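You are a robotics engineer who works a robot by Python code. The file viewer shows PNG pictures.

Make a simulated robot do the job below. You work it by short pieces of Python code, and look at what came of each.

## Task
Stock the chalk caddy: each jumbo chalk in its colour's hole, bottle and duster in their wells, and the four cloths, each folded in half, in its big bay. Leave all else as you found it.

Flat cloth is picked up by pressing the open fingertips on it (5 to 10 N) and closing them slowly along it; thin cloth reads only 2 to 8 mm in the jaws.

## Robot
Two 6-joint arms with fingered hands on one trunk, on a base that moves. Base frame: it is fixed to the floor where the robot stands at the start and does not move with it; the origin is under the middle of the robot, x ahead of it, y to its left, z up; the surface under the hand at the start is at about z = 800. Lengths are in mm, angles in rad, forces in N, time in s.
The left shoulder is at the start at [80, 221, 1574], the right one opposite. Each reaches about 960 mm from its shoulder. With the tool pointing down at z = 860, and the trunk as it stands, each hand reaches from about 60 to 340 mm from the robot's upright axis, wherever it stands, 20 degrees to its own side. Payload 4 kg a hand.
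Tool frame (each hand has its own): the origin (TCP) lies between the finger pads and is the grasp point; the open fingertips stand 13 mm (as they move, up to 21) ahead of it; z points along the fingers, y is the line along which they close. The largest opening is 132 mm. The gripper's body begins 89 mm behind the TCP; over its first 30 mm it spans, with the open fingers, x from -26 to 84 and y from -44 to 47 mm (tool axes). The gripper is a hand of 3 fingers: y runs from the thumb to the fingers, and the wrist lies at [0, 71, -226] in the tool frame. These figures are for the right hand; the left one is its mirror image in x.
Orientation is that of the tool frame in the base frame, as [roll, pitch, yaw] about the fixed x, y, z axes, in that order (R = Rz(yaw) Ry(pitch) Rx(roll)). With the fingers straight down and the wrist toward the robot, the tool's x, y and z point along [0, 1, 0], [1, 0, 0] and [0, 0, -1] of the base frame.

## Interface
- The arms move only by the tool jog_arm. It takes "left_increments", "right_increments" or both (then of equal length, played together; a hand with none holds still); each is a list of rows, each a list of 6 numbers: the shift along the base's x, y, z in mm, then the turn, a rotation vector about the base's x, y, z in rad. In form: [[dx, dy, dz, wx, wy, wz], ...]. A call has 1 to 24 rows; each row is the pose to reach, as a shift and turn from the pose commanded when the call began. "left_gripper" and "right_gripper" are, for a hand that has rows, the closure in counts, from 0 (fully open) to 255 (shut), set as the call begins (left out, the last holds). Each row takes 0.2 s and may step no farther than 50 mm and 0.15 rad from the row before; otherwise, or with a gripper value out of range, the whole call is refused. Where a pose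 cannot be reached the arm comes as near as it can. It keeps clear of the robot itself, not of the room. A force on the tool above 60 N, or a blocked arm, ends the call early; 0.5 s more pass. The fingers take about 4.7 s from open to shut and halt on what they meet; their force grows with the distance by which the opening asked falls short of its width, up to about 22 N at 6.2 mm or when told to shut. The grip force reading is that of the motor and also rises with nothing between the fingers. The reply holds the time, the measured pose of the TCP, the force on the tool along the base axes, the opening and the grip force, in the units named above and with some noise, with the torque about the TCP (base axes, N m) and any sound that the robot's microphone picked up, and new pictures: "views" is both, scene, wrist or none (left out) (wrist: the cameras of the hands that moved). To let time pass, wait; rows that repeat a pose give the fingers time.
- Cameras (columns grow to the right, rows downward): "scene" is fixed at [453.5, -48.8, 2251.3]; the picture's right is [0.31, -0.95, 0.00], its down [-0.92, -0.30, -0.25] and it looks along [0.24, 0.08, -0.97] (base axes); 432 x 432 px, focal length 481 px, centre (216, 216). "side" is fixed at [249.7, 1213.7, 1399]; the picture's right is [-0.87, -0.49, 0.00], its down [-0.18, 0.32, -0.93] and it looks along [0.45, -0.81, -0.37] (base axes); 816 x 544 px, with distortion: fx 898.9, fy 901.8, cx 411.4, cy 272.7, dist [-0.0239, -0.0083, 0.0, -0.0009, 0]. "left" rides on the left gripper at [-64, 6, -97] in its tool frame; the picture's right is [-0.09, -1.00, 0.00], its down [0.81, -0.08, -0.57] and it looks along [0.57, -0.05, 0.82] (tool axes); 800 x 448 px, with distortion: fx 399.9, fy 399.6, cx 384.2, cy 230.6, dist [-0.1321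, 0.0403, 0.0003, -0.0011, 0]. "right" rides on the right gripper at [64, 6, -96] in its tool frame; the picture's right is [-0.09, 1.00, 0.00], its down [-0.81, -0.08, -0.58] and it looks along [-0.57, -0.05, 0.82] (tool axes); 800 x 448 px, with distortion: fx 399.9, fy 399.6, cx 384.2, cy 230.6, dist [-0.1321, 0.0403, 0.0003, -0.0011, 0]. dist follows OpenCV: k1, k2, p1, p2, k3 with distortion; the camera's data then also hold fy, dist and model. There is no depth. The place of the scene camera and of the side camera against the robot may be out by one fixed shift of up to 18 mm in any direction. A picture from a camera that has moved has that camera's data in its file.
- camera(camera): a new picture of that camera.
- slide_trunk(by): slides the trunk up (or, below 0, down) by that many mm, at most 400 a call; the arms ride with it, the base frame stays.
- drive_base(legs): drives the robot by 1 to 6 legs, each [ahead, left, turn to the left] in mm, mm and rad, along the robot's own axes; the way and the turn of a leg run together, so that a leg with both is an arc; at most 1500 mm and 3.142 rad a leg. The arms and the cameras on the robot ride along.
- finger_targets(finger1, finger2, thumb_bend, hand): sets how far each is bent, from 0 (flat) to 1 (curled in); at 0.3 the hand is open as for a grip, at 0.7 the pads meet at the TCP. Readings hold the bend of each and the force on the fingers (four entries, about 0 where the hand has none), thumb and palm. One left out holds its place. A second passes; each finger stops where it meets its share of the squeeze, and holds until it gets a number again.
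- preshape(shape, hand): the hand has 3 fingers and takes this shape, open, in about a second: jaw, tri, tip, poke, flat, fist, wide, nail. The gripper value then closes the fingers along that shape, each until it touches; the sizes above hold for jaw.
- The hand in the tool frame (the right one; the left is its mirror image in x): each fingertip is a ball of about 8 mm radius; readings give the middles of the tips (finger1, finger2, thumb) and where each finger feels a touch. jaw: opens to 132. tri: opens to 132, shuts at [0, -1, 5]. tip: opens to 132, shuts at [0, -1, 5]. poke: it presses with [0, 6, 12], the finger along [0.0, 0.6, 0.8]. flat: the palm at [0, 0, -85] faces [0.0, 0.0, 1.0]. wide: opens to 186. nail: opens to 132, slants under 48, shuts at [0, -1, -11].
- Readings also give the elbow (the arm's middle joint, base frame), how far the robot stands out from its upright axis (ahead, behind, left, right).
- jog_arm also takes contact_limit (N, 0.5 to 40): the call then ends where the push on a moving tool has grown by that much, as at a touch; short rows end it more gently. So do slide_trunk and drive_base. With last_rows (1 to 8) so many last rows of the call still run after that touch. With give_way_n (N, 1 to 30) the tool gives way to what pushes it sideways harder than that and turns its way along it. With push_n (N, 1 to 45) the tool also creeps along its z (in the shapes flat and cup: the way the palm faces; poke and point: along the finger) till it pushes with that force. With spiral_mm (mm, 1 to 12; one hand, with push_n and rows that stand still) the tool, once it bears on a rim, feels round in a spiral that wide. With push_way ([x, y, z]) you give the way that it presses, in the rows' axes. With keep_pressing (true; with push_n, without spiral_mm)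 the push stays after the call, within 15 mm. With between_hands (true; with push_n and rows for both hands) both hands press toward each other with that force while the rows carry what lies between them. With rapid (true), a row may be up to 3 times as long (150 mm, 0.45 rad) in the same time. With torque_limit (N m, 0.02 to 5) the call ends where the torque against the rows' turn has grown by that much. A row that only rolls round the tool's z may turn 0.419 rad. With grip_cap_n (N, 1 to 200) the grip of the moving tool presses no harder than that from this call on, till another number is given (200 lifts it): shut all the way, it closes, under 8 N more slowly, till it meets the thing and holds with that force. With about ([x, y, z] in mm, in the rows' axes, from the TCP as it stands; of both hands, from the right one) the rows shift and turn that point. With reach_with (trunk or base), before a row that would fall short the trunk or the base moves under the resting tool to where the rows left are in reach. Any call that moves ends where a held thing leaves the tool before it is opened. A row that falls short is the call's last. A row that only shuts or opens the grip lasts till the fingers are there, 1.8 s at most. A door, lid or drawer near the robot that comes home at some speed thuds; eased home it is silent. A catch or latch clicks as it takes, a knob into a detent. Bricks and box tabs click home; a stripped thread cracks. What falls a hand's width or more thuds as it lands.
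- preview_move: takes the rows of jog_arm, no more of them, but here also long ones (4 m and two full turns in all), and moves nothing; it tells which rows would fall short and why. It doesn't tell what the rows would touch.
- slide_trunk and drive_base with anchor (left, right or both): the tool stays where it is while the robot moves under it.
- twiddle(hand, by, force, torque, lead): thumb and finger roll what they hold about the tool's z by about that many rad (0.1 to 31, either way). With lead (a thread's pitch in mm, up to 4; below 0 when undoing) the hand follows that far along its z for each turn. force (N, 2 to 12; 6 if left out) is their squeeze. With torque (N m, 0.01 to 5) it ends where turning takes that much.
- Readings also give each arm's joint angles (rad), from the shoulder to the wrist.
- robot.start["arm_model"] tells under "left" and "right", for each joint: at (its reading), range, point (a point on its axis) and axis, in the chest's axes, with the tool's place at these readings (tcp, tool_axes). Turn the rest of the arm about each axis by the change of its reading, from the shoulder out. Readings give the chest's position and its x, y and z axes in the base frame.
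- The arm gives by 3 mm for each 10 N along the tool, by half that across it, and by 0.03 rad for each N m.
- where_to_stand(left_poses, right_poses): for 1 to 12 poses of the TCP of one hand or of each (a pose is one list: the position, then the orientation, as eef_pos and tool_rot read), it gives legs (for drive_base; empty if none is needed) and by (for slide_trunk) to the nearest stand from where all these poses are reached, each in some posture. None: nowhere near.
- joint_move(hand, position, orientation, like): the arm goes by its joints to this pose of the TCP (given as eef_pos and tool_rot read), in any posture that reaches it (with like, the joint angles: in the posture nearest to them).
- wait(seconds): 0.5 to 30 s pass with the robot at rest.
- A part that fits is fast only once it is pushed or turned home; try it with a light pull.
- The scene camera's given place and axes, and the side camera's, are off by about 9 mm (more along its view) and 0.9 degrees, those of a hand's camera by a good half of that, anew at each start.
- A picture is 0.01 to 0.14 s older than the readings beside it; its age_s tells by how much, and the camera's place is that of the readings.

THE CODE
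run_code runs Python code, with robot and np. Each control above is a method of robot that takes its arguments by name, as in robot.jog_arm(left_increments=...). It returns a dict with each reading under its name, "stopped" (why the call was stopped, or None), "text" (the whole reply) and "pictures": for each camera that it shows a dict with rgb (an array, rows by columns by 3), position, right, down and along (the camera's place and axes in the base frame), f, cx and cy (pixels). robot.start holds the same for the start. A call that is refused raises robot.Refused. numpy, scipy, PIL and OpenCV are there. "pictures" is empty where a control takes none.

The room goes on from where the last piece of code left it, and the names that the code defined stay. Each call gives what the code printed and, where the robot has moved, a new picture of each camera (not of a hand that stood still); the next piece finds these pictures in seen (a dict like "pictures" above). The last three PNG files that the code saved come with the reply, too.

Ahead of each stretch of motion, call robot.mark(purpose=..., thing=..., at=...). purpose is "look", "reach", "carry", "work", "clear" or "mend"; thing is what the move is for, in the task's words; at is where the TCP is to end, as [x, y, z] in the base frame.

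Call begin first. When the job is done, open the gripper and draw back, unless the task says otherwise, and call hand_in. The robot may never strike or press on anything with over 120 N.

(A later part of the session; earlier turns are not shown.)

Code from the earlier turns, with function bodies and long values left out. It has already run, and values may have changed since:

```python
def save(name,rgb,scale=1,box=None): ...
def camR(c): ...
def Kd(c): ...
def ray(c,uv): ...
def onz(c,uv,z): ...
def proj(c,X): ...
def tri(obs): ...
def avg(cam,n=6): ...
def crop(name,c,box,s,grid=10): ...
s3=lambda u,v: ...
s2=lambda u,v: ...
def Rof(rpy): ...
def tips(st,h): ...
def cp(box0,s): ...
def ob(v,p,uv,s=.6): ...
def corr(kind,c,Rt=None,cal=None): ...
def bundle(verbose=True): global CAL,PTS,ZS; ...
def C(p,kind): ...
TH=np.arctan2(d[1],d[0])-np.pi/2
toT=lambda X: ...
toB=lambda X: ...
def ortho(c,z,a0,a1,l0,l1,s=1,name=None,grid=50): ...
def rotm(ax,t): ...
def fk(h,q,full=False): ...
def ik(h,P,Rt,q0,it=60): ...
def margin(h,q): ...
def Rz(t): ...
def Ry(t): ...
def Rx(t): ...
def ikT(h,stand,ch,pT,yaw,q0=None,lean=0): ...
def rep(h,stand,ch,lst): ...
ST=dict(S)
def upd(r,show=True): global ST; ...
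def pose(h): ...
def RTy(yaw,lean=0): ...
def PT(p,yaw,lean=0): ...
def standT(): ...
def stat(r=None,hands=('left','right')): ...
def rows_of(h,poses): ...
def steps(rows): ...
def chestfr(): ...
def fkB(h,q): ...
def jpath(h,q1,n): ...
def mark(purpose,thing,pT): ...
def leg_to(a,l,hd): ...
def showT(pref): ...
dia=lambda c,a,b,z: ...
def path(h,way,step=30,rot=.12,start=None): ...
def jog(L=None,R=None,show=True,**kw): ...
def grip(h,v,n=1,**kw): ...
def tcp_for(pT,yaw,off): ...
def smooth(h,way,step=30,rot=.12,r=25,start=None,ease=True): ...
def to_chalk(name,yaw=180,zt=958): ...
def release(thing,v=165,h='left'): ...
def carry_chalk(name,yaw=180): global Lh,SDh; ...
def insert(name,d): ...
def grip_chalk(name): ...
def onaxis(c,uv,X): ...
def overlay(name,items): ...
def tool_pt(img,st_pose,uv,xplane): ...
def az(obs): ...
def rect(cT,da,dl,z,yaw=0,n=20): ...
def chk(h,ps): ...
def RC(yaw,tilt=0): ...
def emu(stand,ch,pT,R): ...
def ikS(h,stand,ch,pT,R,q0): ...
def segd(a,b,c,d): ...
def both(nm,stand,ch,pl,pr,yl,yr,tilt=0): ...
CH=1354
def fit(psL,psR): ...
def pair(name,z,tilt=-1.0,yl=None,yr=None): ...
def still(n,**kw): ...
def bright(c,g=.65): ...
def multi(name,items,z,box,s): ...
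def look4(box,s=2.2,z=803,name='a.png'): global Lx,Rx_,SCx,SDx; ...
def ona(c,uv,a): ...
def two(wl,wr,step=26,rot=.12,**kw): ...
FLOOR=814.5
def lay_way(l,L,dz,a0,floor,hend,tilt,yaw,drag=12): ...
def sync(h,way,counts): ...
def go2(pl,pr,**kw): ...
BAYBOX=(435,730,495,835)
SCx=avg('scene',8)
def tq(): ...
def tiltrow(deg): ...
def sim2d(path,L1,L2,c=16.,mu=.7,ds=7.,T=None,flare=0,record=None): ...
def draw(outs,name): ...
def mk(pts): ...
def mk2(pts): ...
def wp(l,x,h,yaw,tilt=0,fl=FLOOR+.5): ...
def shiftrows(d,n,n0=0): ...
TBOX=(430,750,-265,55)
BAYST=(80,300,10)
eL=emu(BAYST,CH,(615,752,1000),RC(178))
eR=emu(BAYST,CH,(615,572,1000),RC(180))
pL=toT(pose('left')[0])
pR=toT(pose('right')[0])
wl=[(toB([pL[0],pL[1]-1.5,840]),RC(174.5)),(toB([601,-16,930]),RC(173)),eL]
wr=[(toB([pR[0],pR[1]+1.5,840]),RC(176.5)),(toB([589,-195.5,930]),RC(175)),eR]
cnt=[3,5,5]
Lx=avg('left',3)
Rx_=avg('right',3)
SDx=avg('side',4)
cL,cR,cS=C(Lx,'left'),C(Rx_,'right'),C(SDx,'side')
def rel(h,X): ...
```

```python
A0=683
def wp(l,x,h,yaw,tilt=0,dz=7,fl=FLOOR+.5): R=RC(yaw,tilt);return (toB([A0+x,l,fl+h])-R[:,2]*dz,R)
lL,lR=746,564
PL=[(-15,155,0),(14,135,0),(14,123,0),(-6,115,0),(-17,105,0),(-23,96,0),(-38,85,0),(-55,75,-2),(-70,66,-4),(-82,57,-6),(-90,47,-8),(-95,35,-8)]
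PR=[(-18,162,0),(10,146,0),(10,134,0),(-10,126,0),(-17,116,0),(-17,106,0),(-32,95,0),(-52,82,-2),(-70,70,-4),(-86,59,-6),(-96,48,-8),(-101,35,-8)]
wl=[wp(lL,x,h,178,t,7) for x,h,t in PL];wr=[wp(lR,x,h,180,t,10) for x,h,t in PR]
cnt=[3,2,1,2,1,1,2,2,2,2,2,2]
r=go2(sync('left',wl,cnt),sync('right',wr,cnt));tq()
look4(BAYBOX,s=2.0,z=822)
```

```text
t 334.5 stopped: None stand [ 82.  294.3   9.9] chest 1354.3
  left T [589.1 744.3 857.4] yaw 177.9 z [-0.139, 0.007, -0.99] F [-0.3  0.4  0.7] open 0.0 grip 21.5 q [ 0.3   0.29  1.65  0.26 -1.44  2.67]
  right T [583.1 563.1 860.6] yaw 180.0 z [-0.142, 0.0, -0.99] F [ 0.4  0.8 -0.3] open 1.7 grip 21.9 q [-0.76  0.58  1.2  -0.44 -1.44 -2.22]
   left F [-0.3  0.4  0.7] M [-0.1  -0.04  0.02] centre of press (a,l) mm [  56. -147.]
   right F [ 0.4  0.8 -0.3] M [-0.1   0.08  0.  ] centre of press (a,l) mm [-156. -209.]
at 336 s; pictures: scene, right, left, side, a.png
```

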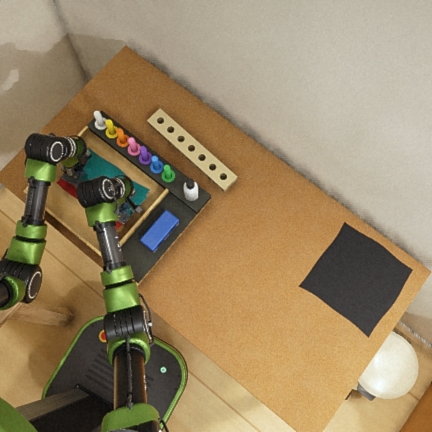

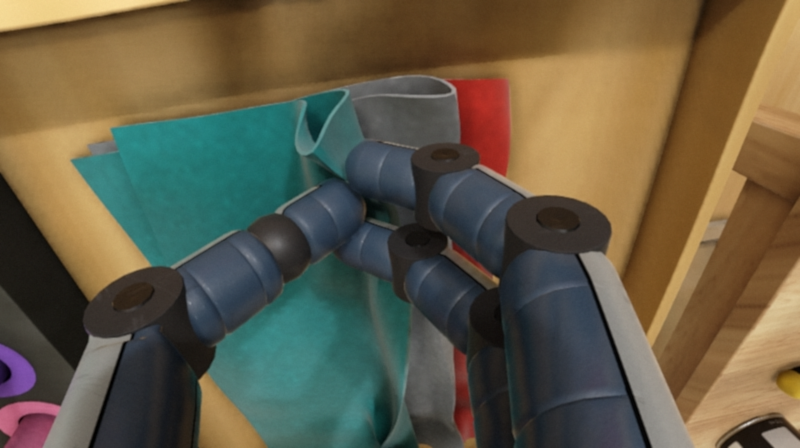

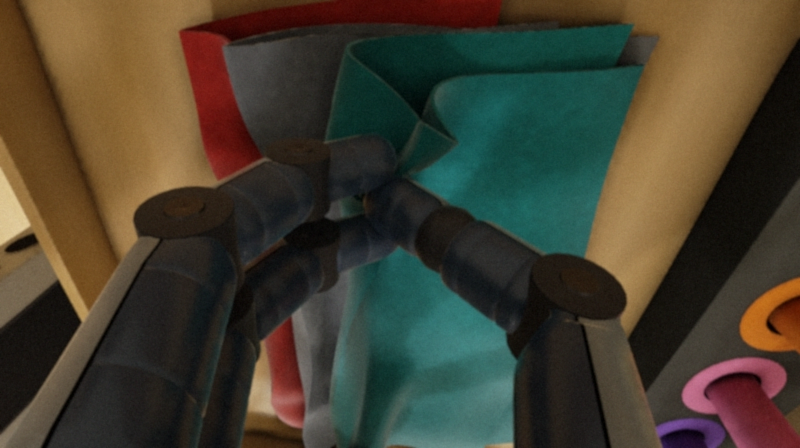

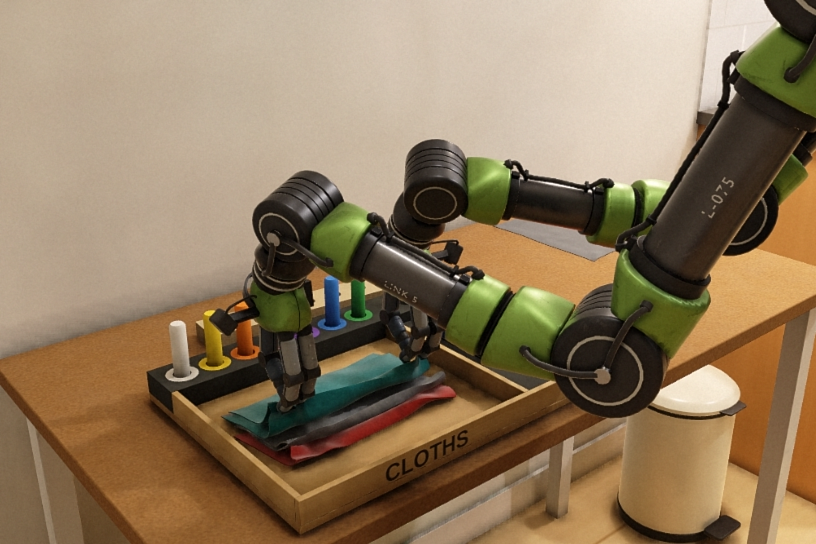

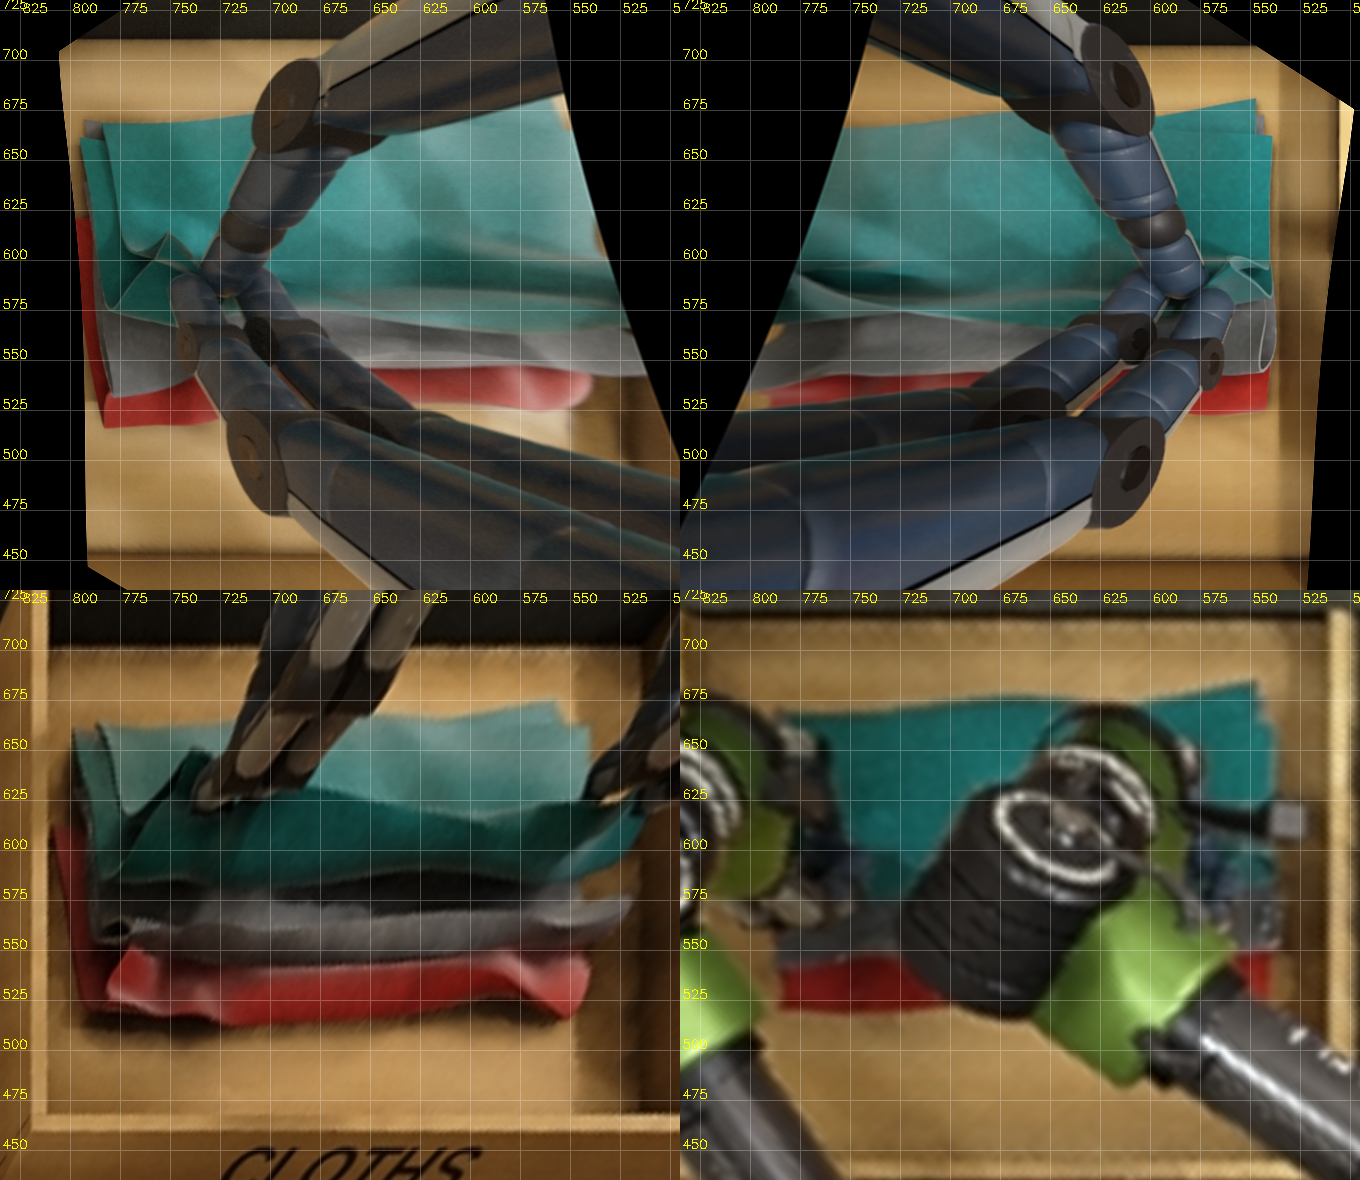

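```python
lL,lR=745,563
wl=[wp(lL,-110,35,178,-2,7),wp(lL,-123,31,178,7,7)];wr=[wp(lR,-110,35,180,-2,10),wp(lR,-120,32,180,7,10)]
r=go2(sync('left',wl,[2,2]),sync('right',wr,[2,2]));tq()
assert not r['stopped']
mark('clear','teal cloth',[590,573,985])
r=still(4,left_gripper=200,right_gripper=200)
look4(BAYBOX,s=2.0,z=824)
```

```text
t 340.8 stopped: None stand [ 81.9 294.4   9.9] chest 1354.4
  left T [558.9 745.  852.9] yaw 178.1 z [0.122, -0.007, -0.992] F [-0.2  1.   0.4] open 0.0 grip 22.0 q [ 0.4   0.08  1.85  0.46 -1.25  2.54]
  right T [562.2 563.2 857.5] yaw 179.9 z [0.12, 0.002, -0.993] F [ 0.8  0.4 -0.2] open 1.7 grip 22.5 q [-0.89  0.44  1.36 -0.71 -1.38 -2.1 ]
   left F [-0.2  1.   0.4] M [-0.2  -0.01 -0.04] centre of press (a,l) mm [  23. -398.]
   right F [ 0.8  0.4 -0.2] M [-0.03  0.12 -0.01] centre of press (a,l) mm [-231.  -66.]
t 342.4 stopped: None stand [ 81.9 294.4   9.9] chest 1354.3
  left T [558.9 745.1 852.9] yaw 178.1 z [0.122, -0.007, -0.992] F [-0.7  0.5  0.1] open 28.4 grip 0.1 q [ 0.41  0.08  1.86  0.46 -1.25  2.54]
  right T [562.3 563.  857.5] yaw 180.0 z [0.12, -0.0, -0.993] F [ 0.3 -0.2 -0.4] open 28.1 grip 0.0 q [-0.89  0.44  1.36 -0.7  -1.38 -2.1 ]
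   left [[-12.2, 21.8, 5.4], [12.3, 21.1, 5.3], [0.1, -23.9, 3.9]] [0.1, 0.1, 0.0, 0.0, 0.1, 0.1]
   right [[11.4, 23.3, 6.1], [-12.5, 21.6, 5.0], [-0.1, -24.0, 3.9]] [0.0, 0.0, 0.0, 0.0, 0.0, 0.0]
at 342 s; pictures: scene, right, left, side, a.png
```

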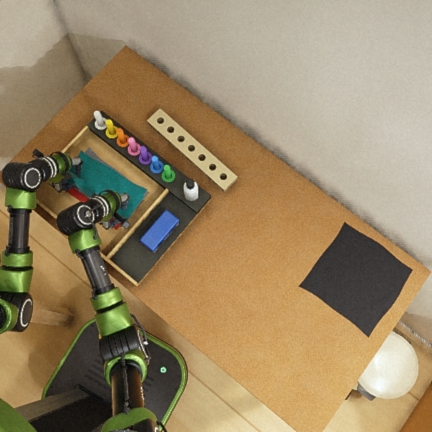

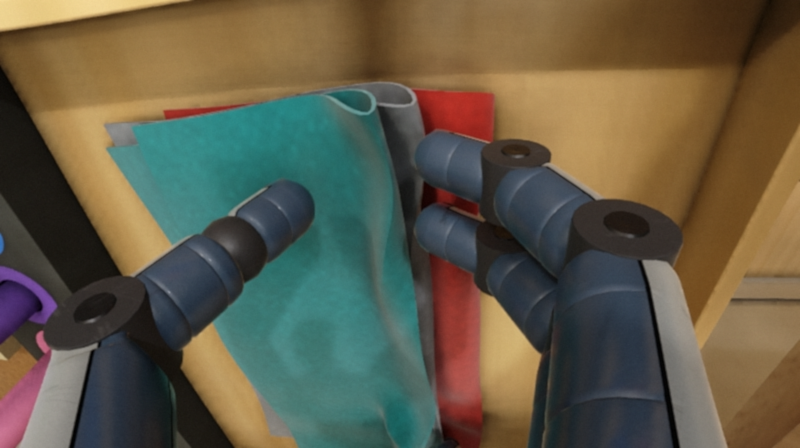

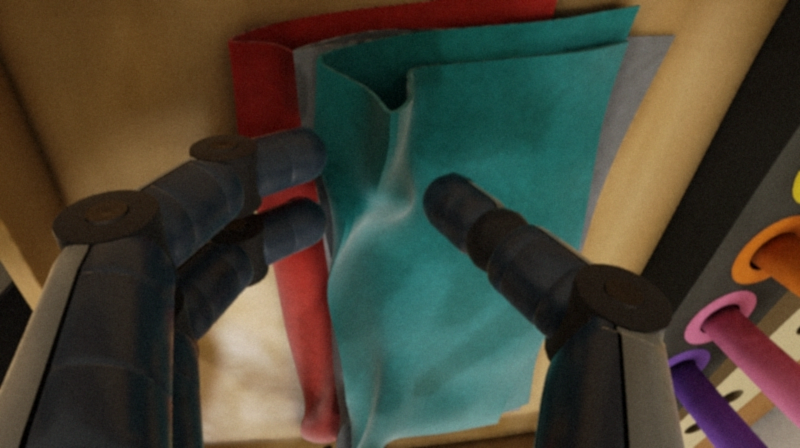

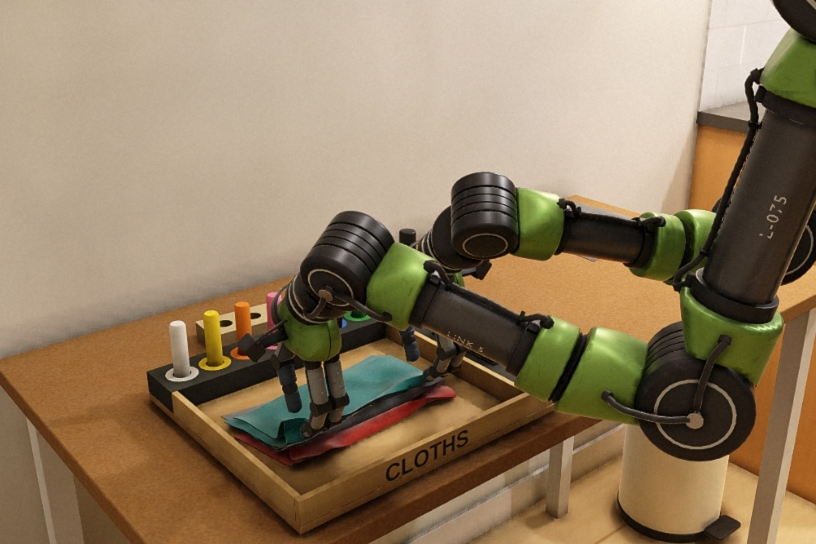

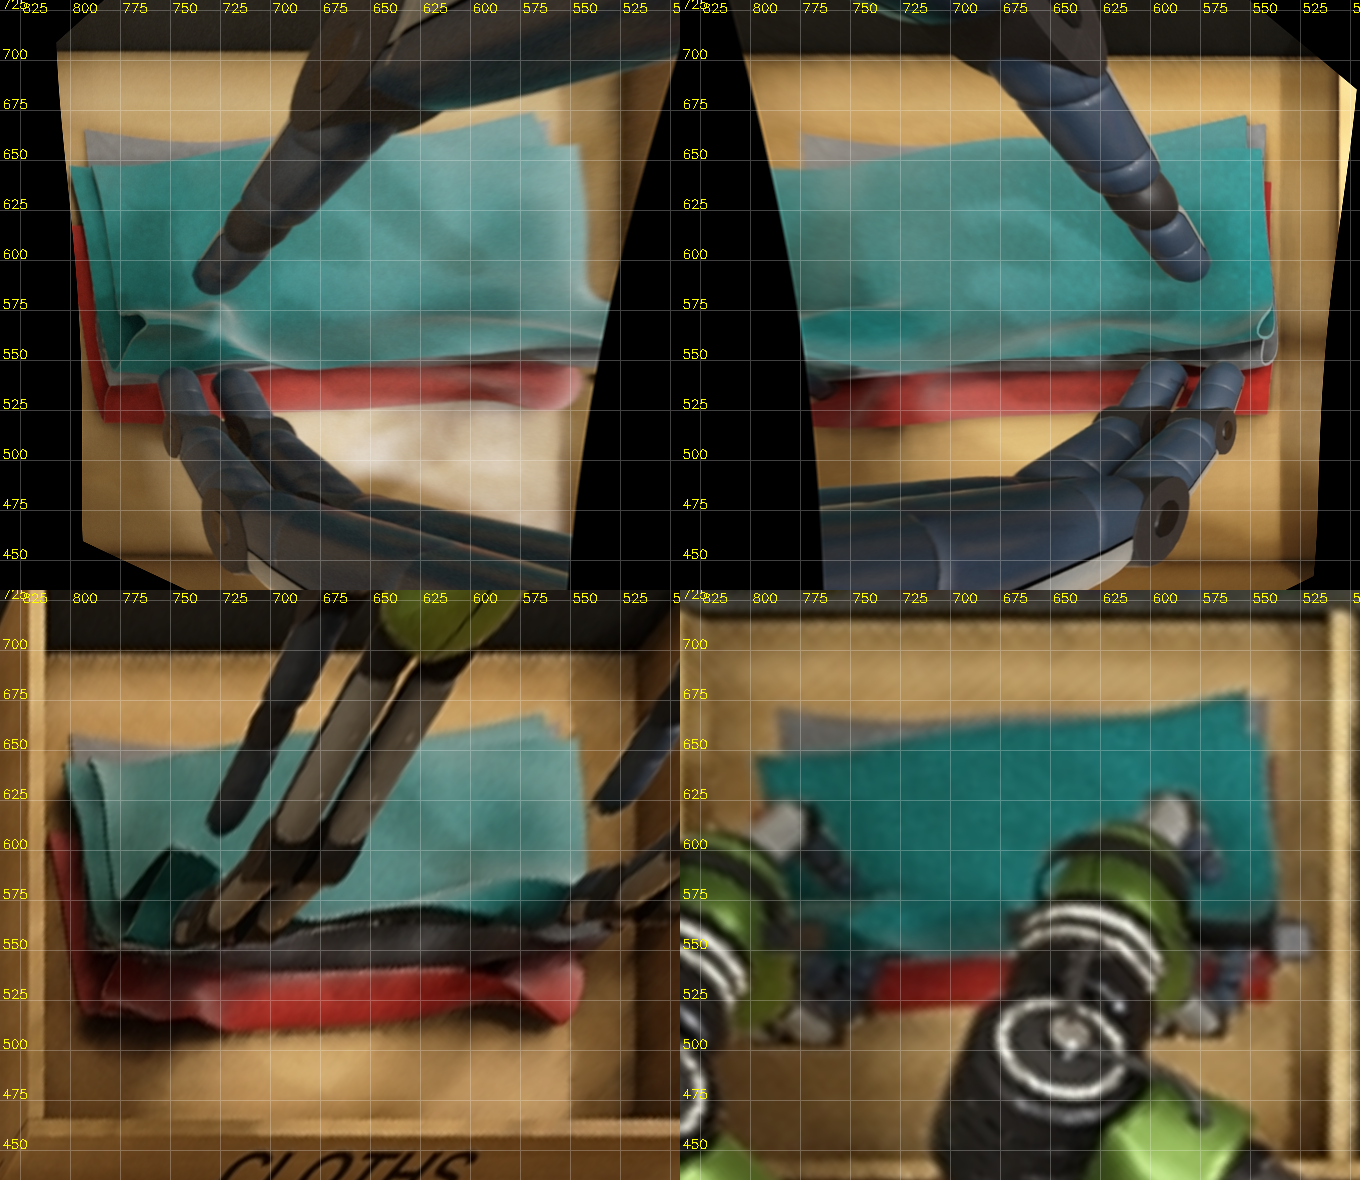

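```python
mark('clear','teal cloth',[560,560,925])
wl=[(toB([545,747,851.5]),RC(178,5)),(toB([520,749,851.5]),RC(178,2)),(toB([520,748,880]),RC(179,0)),(toB([560,740,925]),RC(180,0))]
wr=[(toB([556,563,868]),RC(180,5)),(toB([552,563,885]),RC(180,3)),(toB([554,562,903]),RC(181,1)),(toB([568,556,925]),RC(183,0))]
cnt=[2,2,2,3]
r=go2(sync('left',wl,cnt),sync('right',wr,cnt));tq()
look4(BAYBOX,s=2.0,z=824)
BLST=(160,-312,0)
both('pick',BLST,CH,(845,-21,815),(849,-209,815),177.5,181,-.5)
both('over',BLST,CH,(845,-21,860),(849,-209,860),177.5,181,-.5)
```

```text
t 344.8 stopped: None stand [ 82.  294.3   9.9] chest 1354.3
  left T [559.8 740.5 924.8] yaw 179.8 z [-0.004, 0.002, -1.0] F [-0.4  0.  -0.5] open 28.4 grip 0.0 q [ 0.35  0.2   1.95  0.33 -1.53  2.71]
  right T [567.9 556.6 925. ] yaw -176.8 z [0.006, 0.002, -1.0] F [-0.1  0.1 -0.4] open 28.1 grip 0.0 q [-0.83  0.51  1.49 -0.55 -1.54 -2.31]
   left F [-0.4  0.  -0.5] M [-0.04 -0.07  0.01] centre of press (a,l) mm [136. -77.]
   right F [-0.1  0.1 -0.4] M [ 0.02 -0.01  0.01] centre of press (a,l) mm [30. 33.]
pick      L [ 0.14  0.45  1.25  0.13 -1.03  2.93] 0.000 R [-0.54  0.79  0.66 -0.42 -0.88 -2.44] 0.000 m 0.07 0.56 forearms 191 elb [ 430.  -65. 1033.] [ 487. -382. 1119.]
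over      L [ 0.14  0.46  1.37  0.13 -1.15  2.95] 0.000 R [-0.54  0.76  0.85 -0.38 -1.03 -2.52] 0.000 m 0.05 0.48 forearms 191 elb [ 434.  -64. 1036.] [ 480. -387. 1109.]
at 345 s; pictures: scene, right, left, side, a.png
```

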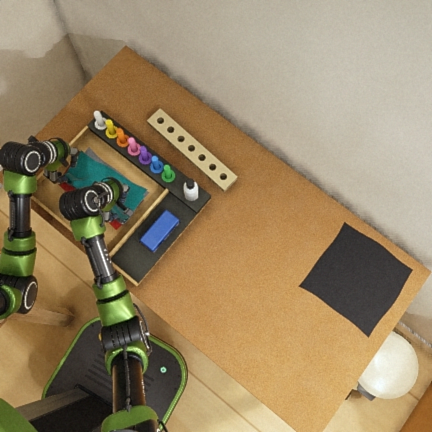

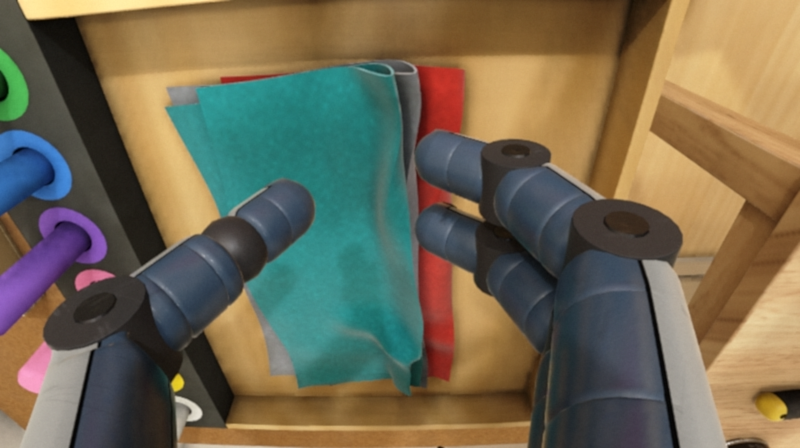

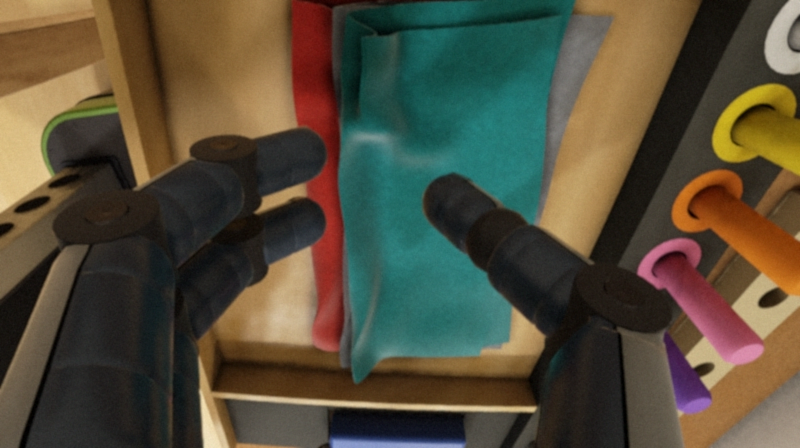

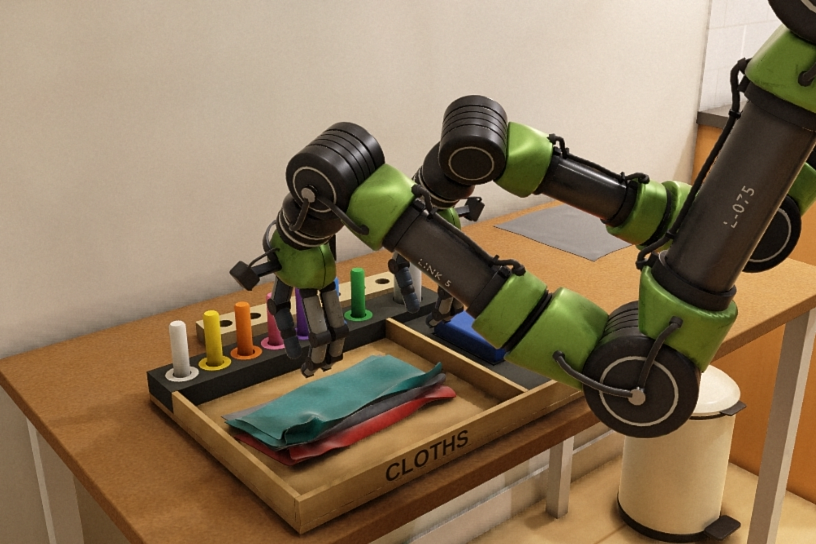

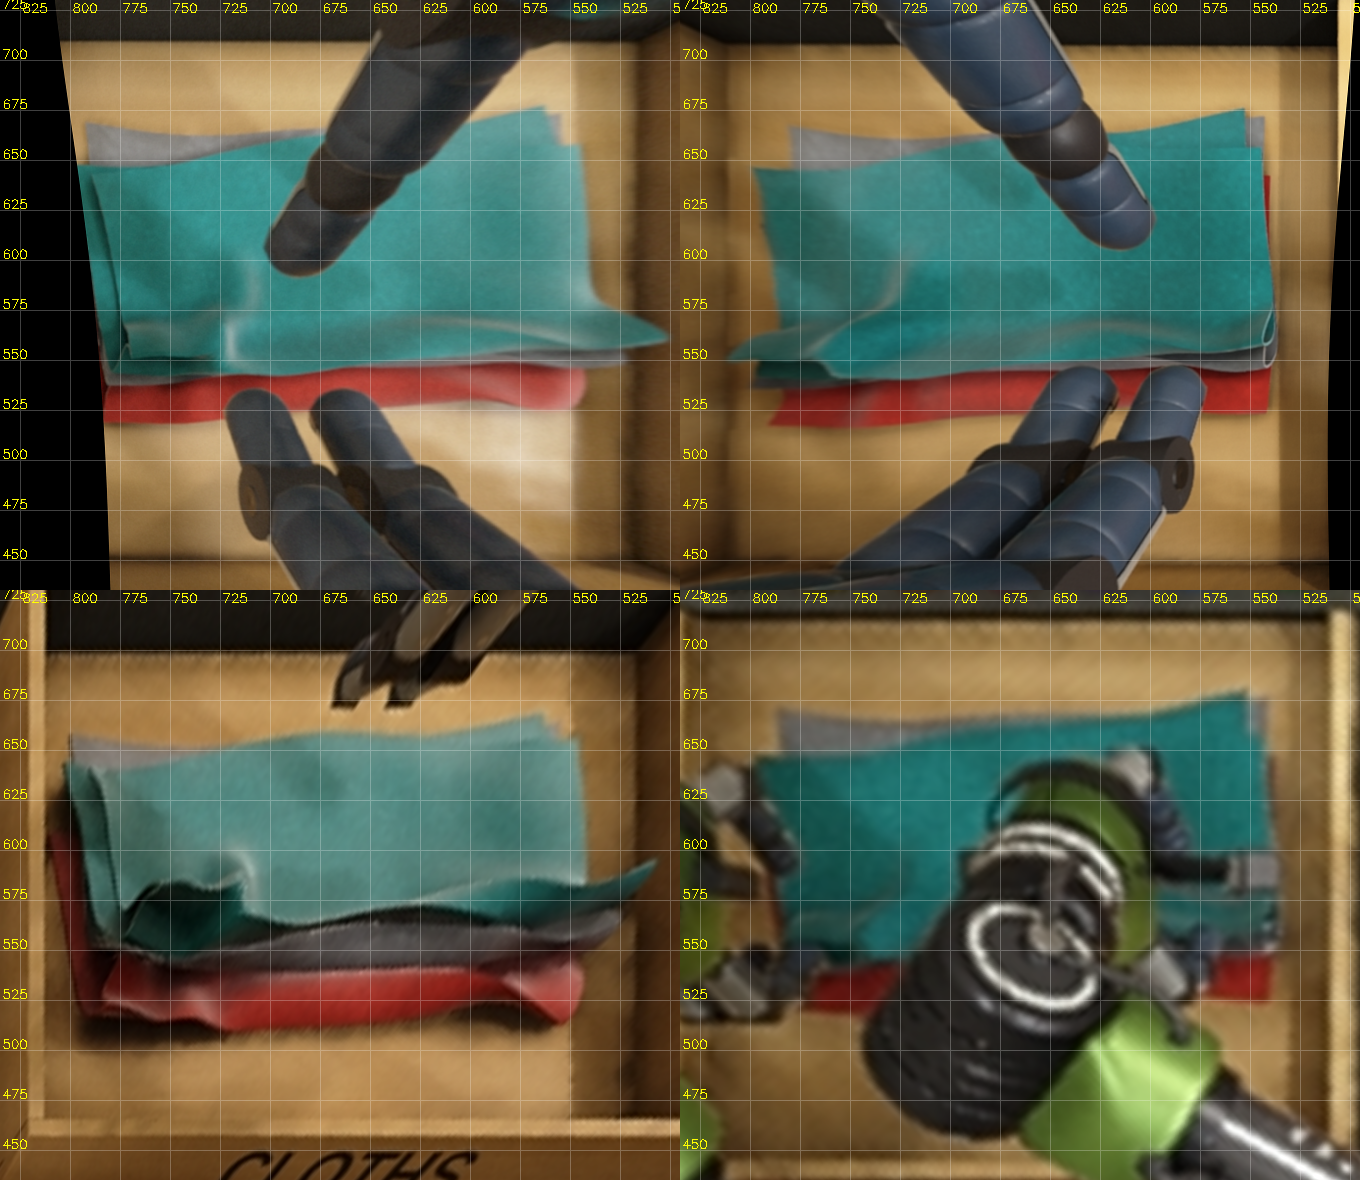

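```python
cL,cR,cS=C(Lx,'left'),C(Rx_,'right'),C(SDx,'side')
for nm,obs in [('teal right tip',[(cS,(442,362.5)),(cL,(357,383))]),('teal left tip',[(cS,(288,429)),(cR,(409,395))]),('grey right tip',[(cS,(445,372)),(cL,(347,367))])]:
    X,e=tri(obs);print(nm,toT(X).round(),e)
mark('reach','black cloth',[849,-209,815])
upd(robot.drive_base(legs=[leg_to(*BLST)]))
KBOX=(715,1025,-270,50);look4(KBOX,s=2.0,z=803)
ortho(C(SCx,'scene'),826,*BAYBOX,2.5,'b.png',25)
```

```text
teal right tip [562. 532. 845.] [array([ 0.1, -0.3]), array([-0. , -0.5])]
teal left tip [551. 773. 847.] [array([-0.5, -0.5]), array([ 0.7, -0.8])]
grey right tip [553. 535. 834.] [array([-0.3,  0.6]), array([-0. ,  1.2])]
t 352.0 stopped: stopped in leg 1: the robot was blocked (the scanner: something stands in the base's way); the commanded pose is now the measured one stand [ 152.5 -163.9    2.7] chest 1354.3
  left T [681.8 215.9 924.8] yaw 172.4 z [-0.001, 0.002, -1.0] F [-0.3  1.1  0. ] open 28.4 grip 0.1 q [ 0.35  0.2   1.95  0.33 -1.53  2.71]
  right T [666.   31.5 925.1] yaw 175.8 z [0.007, 0.002, -1.0] F [ 0.1 -0.6 -0.7] open 28.1 grip 0.1 q [-0.83  0.51  1.49 -0.55 -1.54 -2.31]
at 352 s; pictures: scene, right, left, side, a.png, b.png
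```

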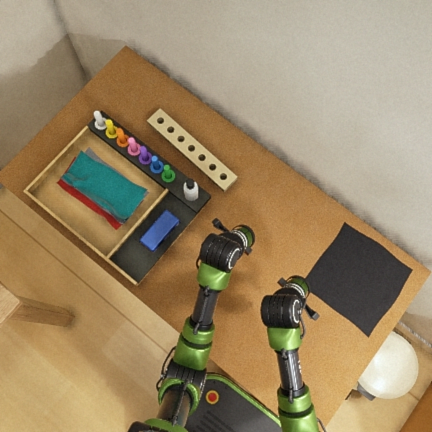

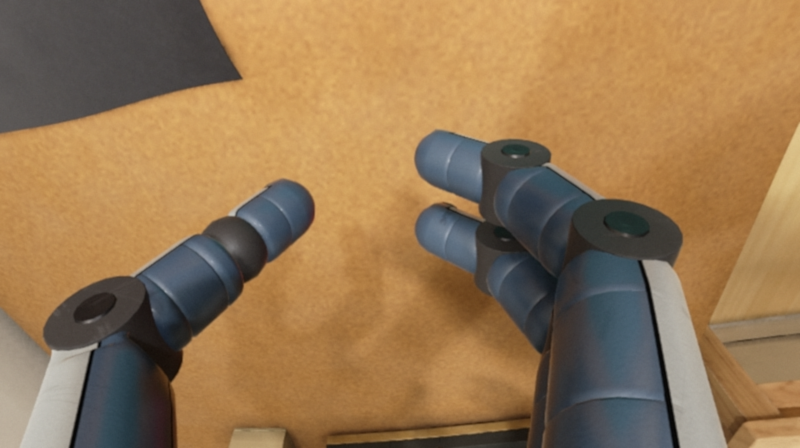

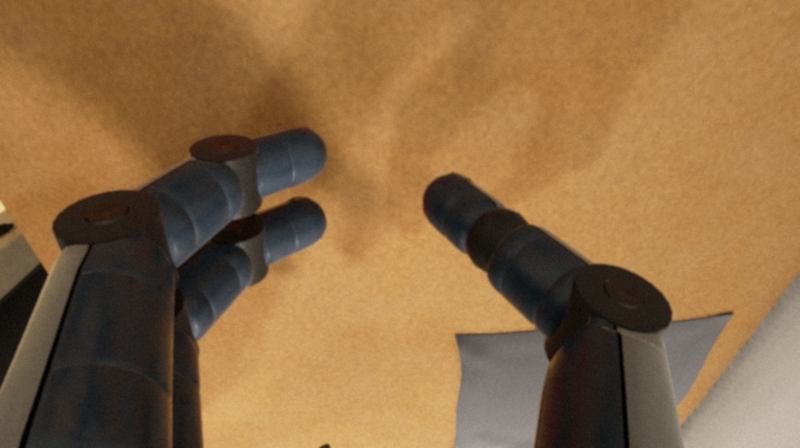

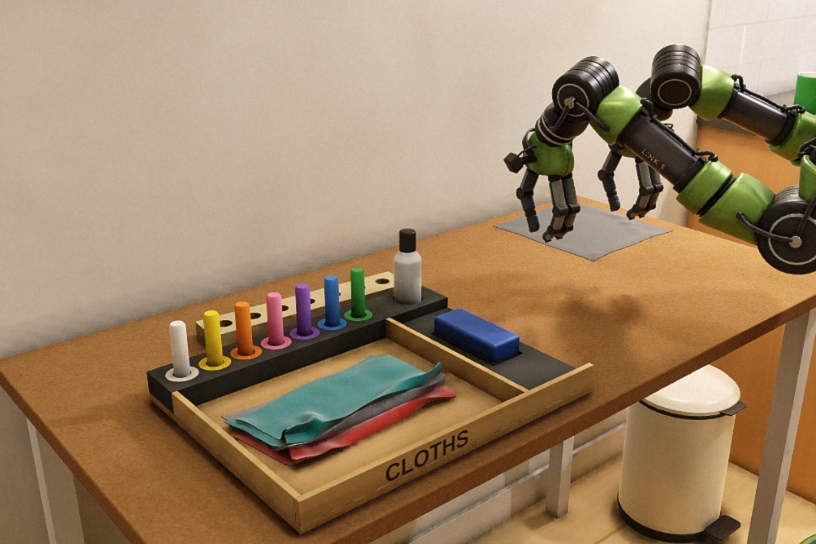

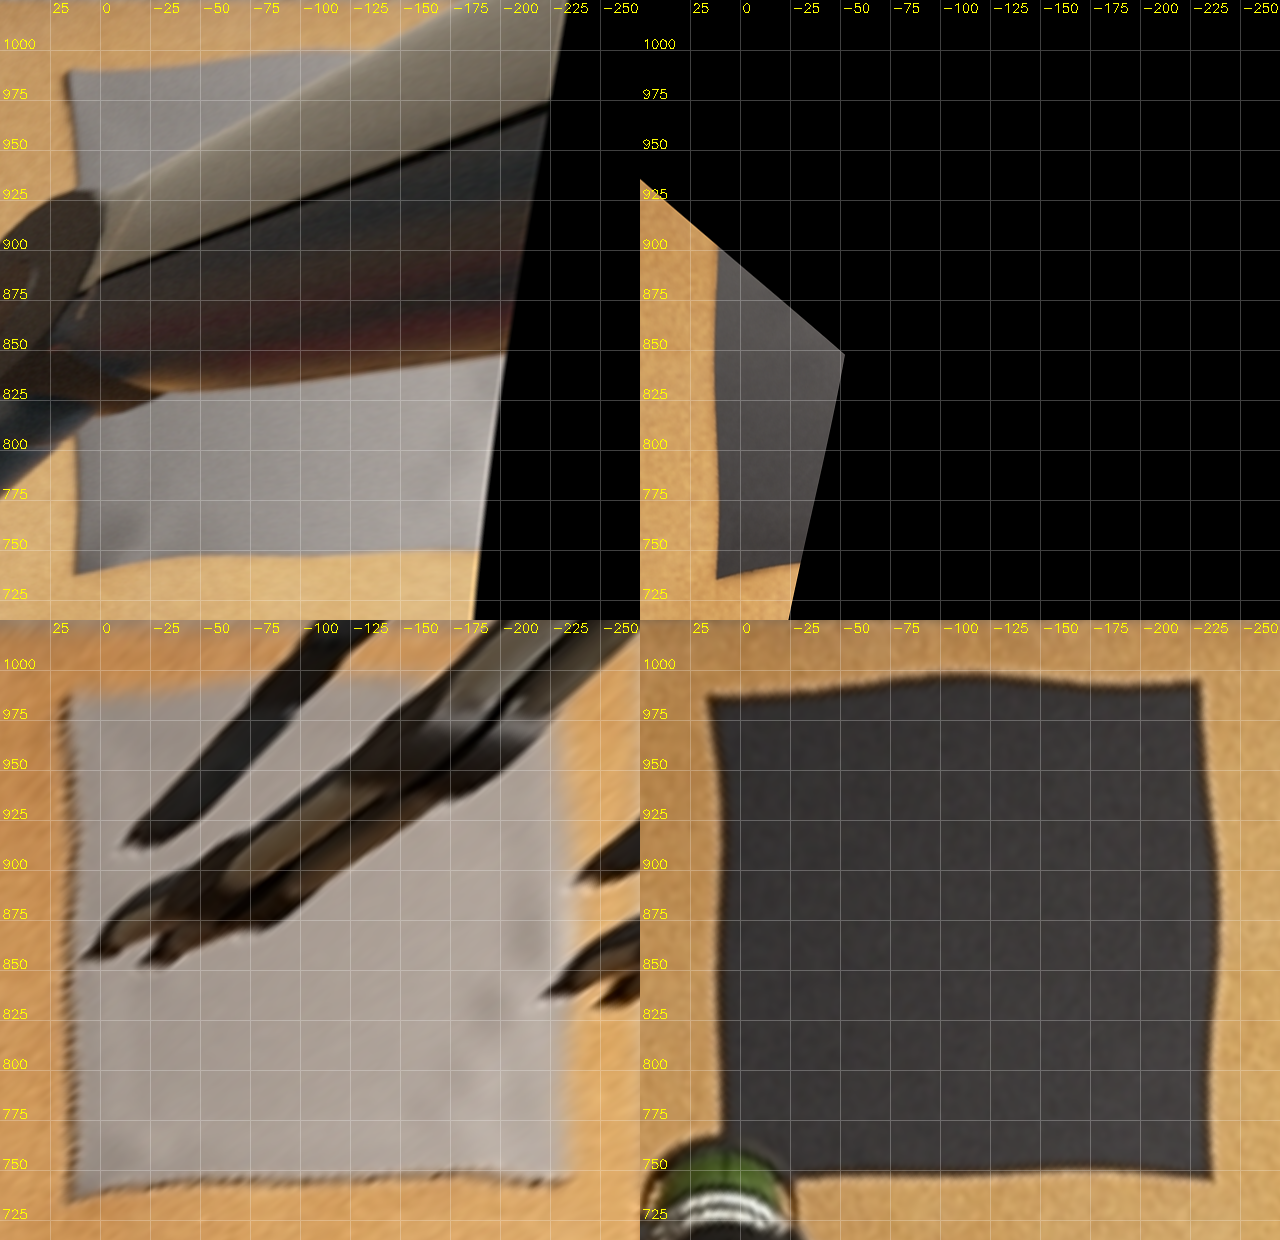

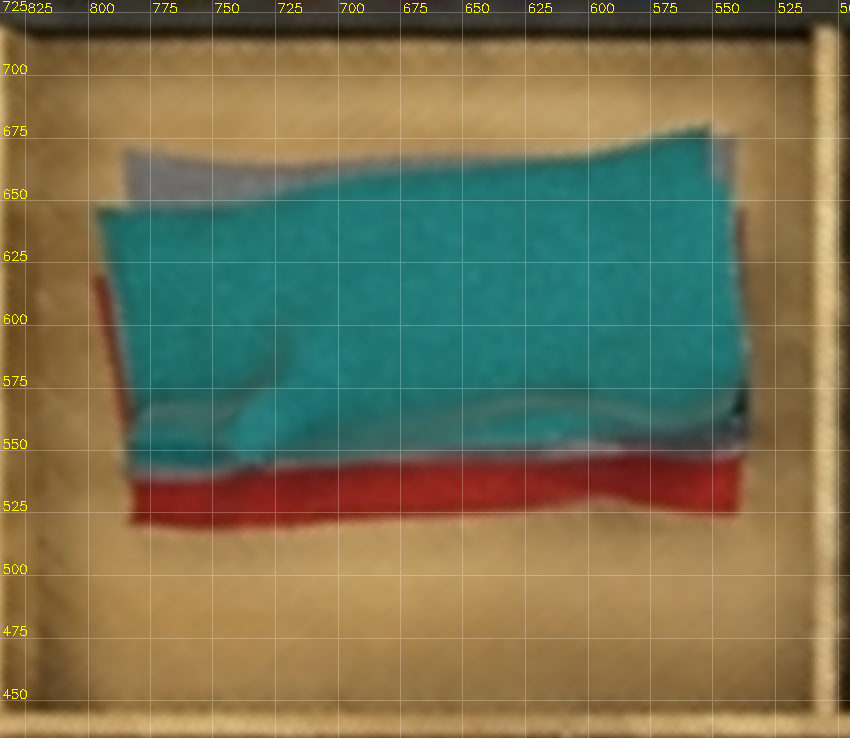

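```python
print(ST['text'][:300])
for st,ch in [((120,-300,0),1354),((120,-300,0),1300),((120,-290,6),1354),((120,-290,8),1310),((120,-280,10),1300),((125,-300,5),1330)]:
    print(st,ch)
    both('pick',st,ch,(845,-21,815),(849,-209,815),177.5,181,-.5)
    both('over',st,ch,(835,-15,930),(835,-203,930),175,179,0)
```

```text
time_s: 352.0
left_eef_pos: [714.1, -39.9, 924.8]
left_tool_rot: [3.14, 0.002, -2.066]
left_force: [0.1, 1.1, 0.0]
left_ft_torque: [-0.18, 0.04, -0.01]
left_opening: 28.4
left_grip_force: 0.1
left_shape: jaw
left_bend: [0.61, 0.62, 0.61]
left_finger forces: [0.0, 0.0, 0.1, 0.1, 0.1, 0.0]
left_finger
(120, -300, 0) 1354
pick      L [ 0.11  0.57  1.05  0.12 -0.94  2.96] 0.000 R [-0.49  1.12  0.03 -0.54 -0.56 -2.29] 0.034 m 0.05 0.00 forearms 194 elb [ 429.  -55. 1061.] [ 507. -354. 1227.]
over      L [ 0.12  0.58  1.37  0.14 -1.27  2.94] 0.000 R [-0.52  0.84  0.91 -0.37 -1.15 -2.56] 0.000 m 0.07 0.44 forearms 192 elb [ 430.  -50. 1062.] [ 460. -371. 1133.]
(120, -300, 0) 1300
pick      L [ 0.11  0.58  1.2   0.11 -1.1   2.98] 0.000 R [-0.49  0.91  0.6  -0.38 -0.91 -2.53] 0.000 m 0.03 0.48 forearms 192 elb [ 430.  -54. 1008.] [ 476. -371. 1100.]
over      L [ 0.12  0.63  1.45  0.14 -1.4   2.95] 0.000 R [-0.52  0.87  1.01 -0.35 -1.27 -2.61] 0.000 m 0.05 0.39 forearms 192 elb [ 445.  -48. 1021.] [ 465. -368. 1088.]
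(120, -290, 6) 1354
pick      L [-0.03  0.66  0.9   0.1  -0.88  2.99] 0.000 R [-0.38  0.79  0.66 -0.39 -0.86 -2.51] 0.000 m 0.01 0.49 forearms 192 elb [ 430.  -44. 1081.] [ 477. -366. 1118.]
over      L [-0.01  0.64  1.27  0.12 -1.22  2.96] 0.000 R [-0.4   0.73  1.11 -0.35 -1.23 -2.6 ] 0.000 m 0.04 0.40 forearms 192 elb [ 425.  -40. 1077.] [ 461. -367. 1101.]
(120, -290, 8) 1310
pick      L [-0.07  0.68  1.    0.09 -0.99  3.  ] 0.005 R [-0.34  0.72  0.92 -0.34 -1.03 -2.59] 0.000 m 0.00 0.41 forearms 192 elb [ 427.  -43. 1043.] [ 470. -371. 1055.]
over      L [-0.05  0.7   1.29  0.12 -1.31  2.98] 0.000 R [-0.37  0.74  1.23 -0.34 -1.35 -2.65] 0.000 m 0.02 0.35 forearms 192 elb [ 433.  -38. 1049.] [ 470. -363. 1059.]
(120, -280, 10) 1300
pick      L [-0.12  0.7   0.98  0.07 -1.    3.  ] 0.030 R [-0.29  0.67  1.03 -0.32 -1.09 -2.63] 0.000 m 0.00 0.37 forearms 192 elb [ 427.  -36. 1040.] [ 467. -366. 1031.]
over      L [-0.11  0.73  1.27  0.1  -1.31  3.  ] 0.000 R [-0.32  0.71  1.31 -0.32 -1.4  -2.68] 0.000 m 0.00 0.32 forearms 193 elb [ 433.  -31. 1047.] [ 473. -356. 1041.]
(125, -300, 5) 1330
pick      L [ 0.01  0.62  1.04  0.11 -0.98  2.98] 0.000 R [-0.41  0.79  0.74 -0.38 -0.93 -2.53] 0.000 m 0.03 0.48 forearms 192 elb [ 428.  -51. 1048.] [ 476. -374. 1094.]
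over      L [ 0.02  0.64  1.35  0.13 -1.3   2.95] 0.000 R [-0.44  0.76  1.12 -0.35 -1.28 -2.6 ] 0.000 m 0.05 0.40 forearms 192 elb [ 433.  -46. 1053.] [ 467. -371. 1086.]
at 352 s; pictures: none, as the robot has not moved
```

```python
BLST=(120,-306,6.5)
both('pick',BLST,CH,(845,-21,815),(849,-209,815),177,181,-.5)
def legs_via(pts):
    x0=ST['robot x, y, heading'];out=[]
    for a,l,hd in pts:
        out.append(leg_to(a,l,hd));t=toB([a,l,0]);ST['robot x, y, heading']=[t[0],t[1],np.radians(hd)+TH]
    ST['robot x, y, heading']=x0;return out
upd(robot.drive_base(legs=legs_via([(122,-195,3.5),BLST])))
look4(KBOX,s=2.0,z=803)
```

```text
pick      L [-0.01  0.67  0.88  0.13 -0.87  2.94] 0.000 R [-0.39  0.82  0.6  -0.41 -0.84 -2.47] 0.000 m 0.06 0.53 forearms 192 elb [ 431.  -52. 1085.] [ 483. -372. 1129.]
t 354.5 stopped: None stand [ 118.5 -305.2    6. ] chest 1354.3
  left T [622.9 108.3 924.6] yaw 176.1 z [-0.002, 0.0, -1.0] F [-1.4  0.4  0.1] open 28.4 grip 0.0 q [ 0.35  0.2   1.95  0.33 -1.53  2.71]
  right T [618.6 -76.7 925.1] yaw 179.4 z [0.007, -0.0, -1.0] F [ 0.4 -0.7 -0.3] open 28.1 grip 0.1 q [-0.83  0.51  1.49 -0.55 -1.54 -2.31]
at 355 s; pictures: scene, right, left, side, a.png
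```

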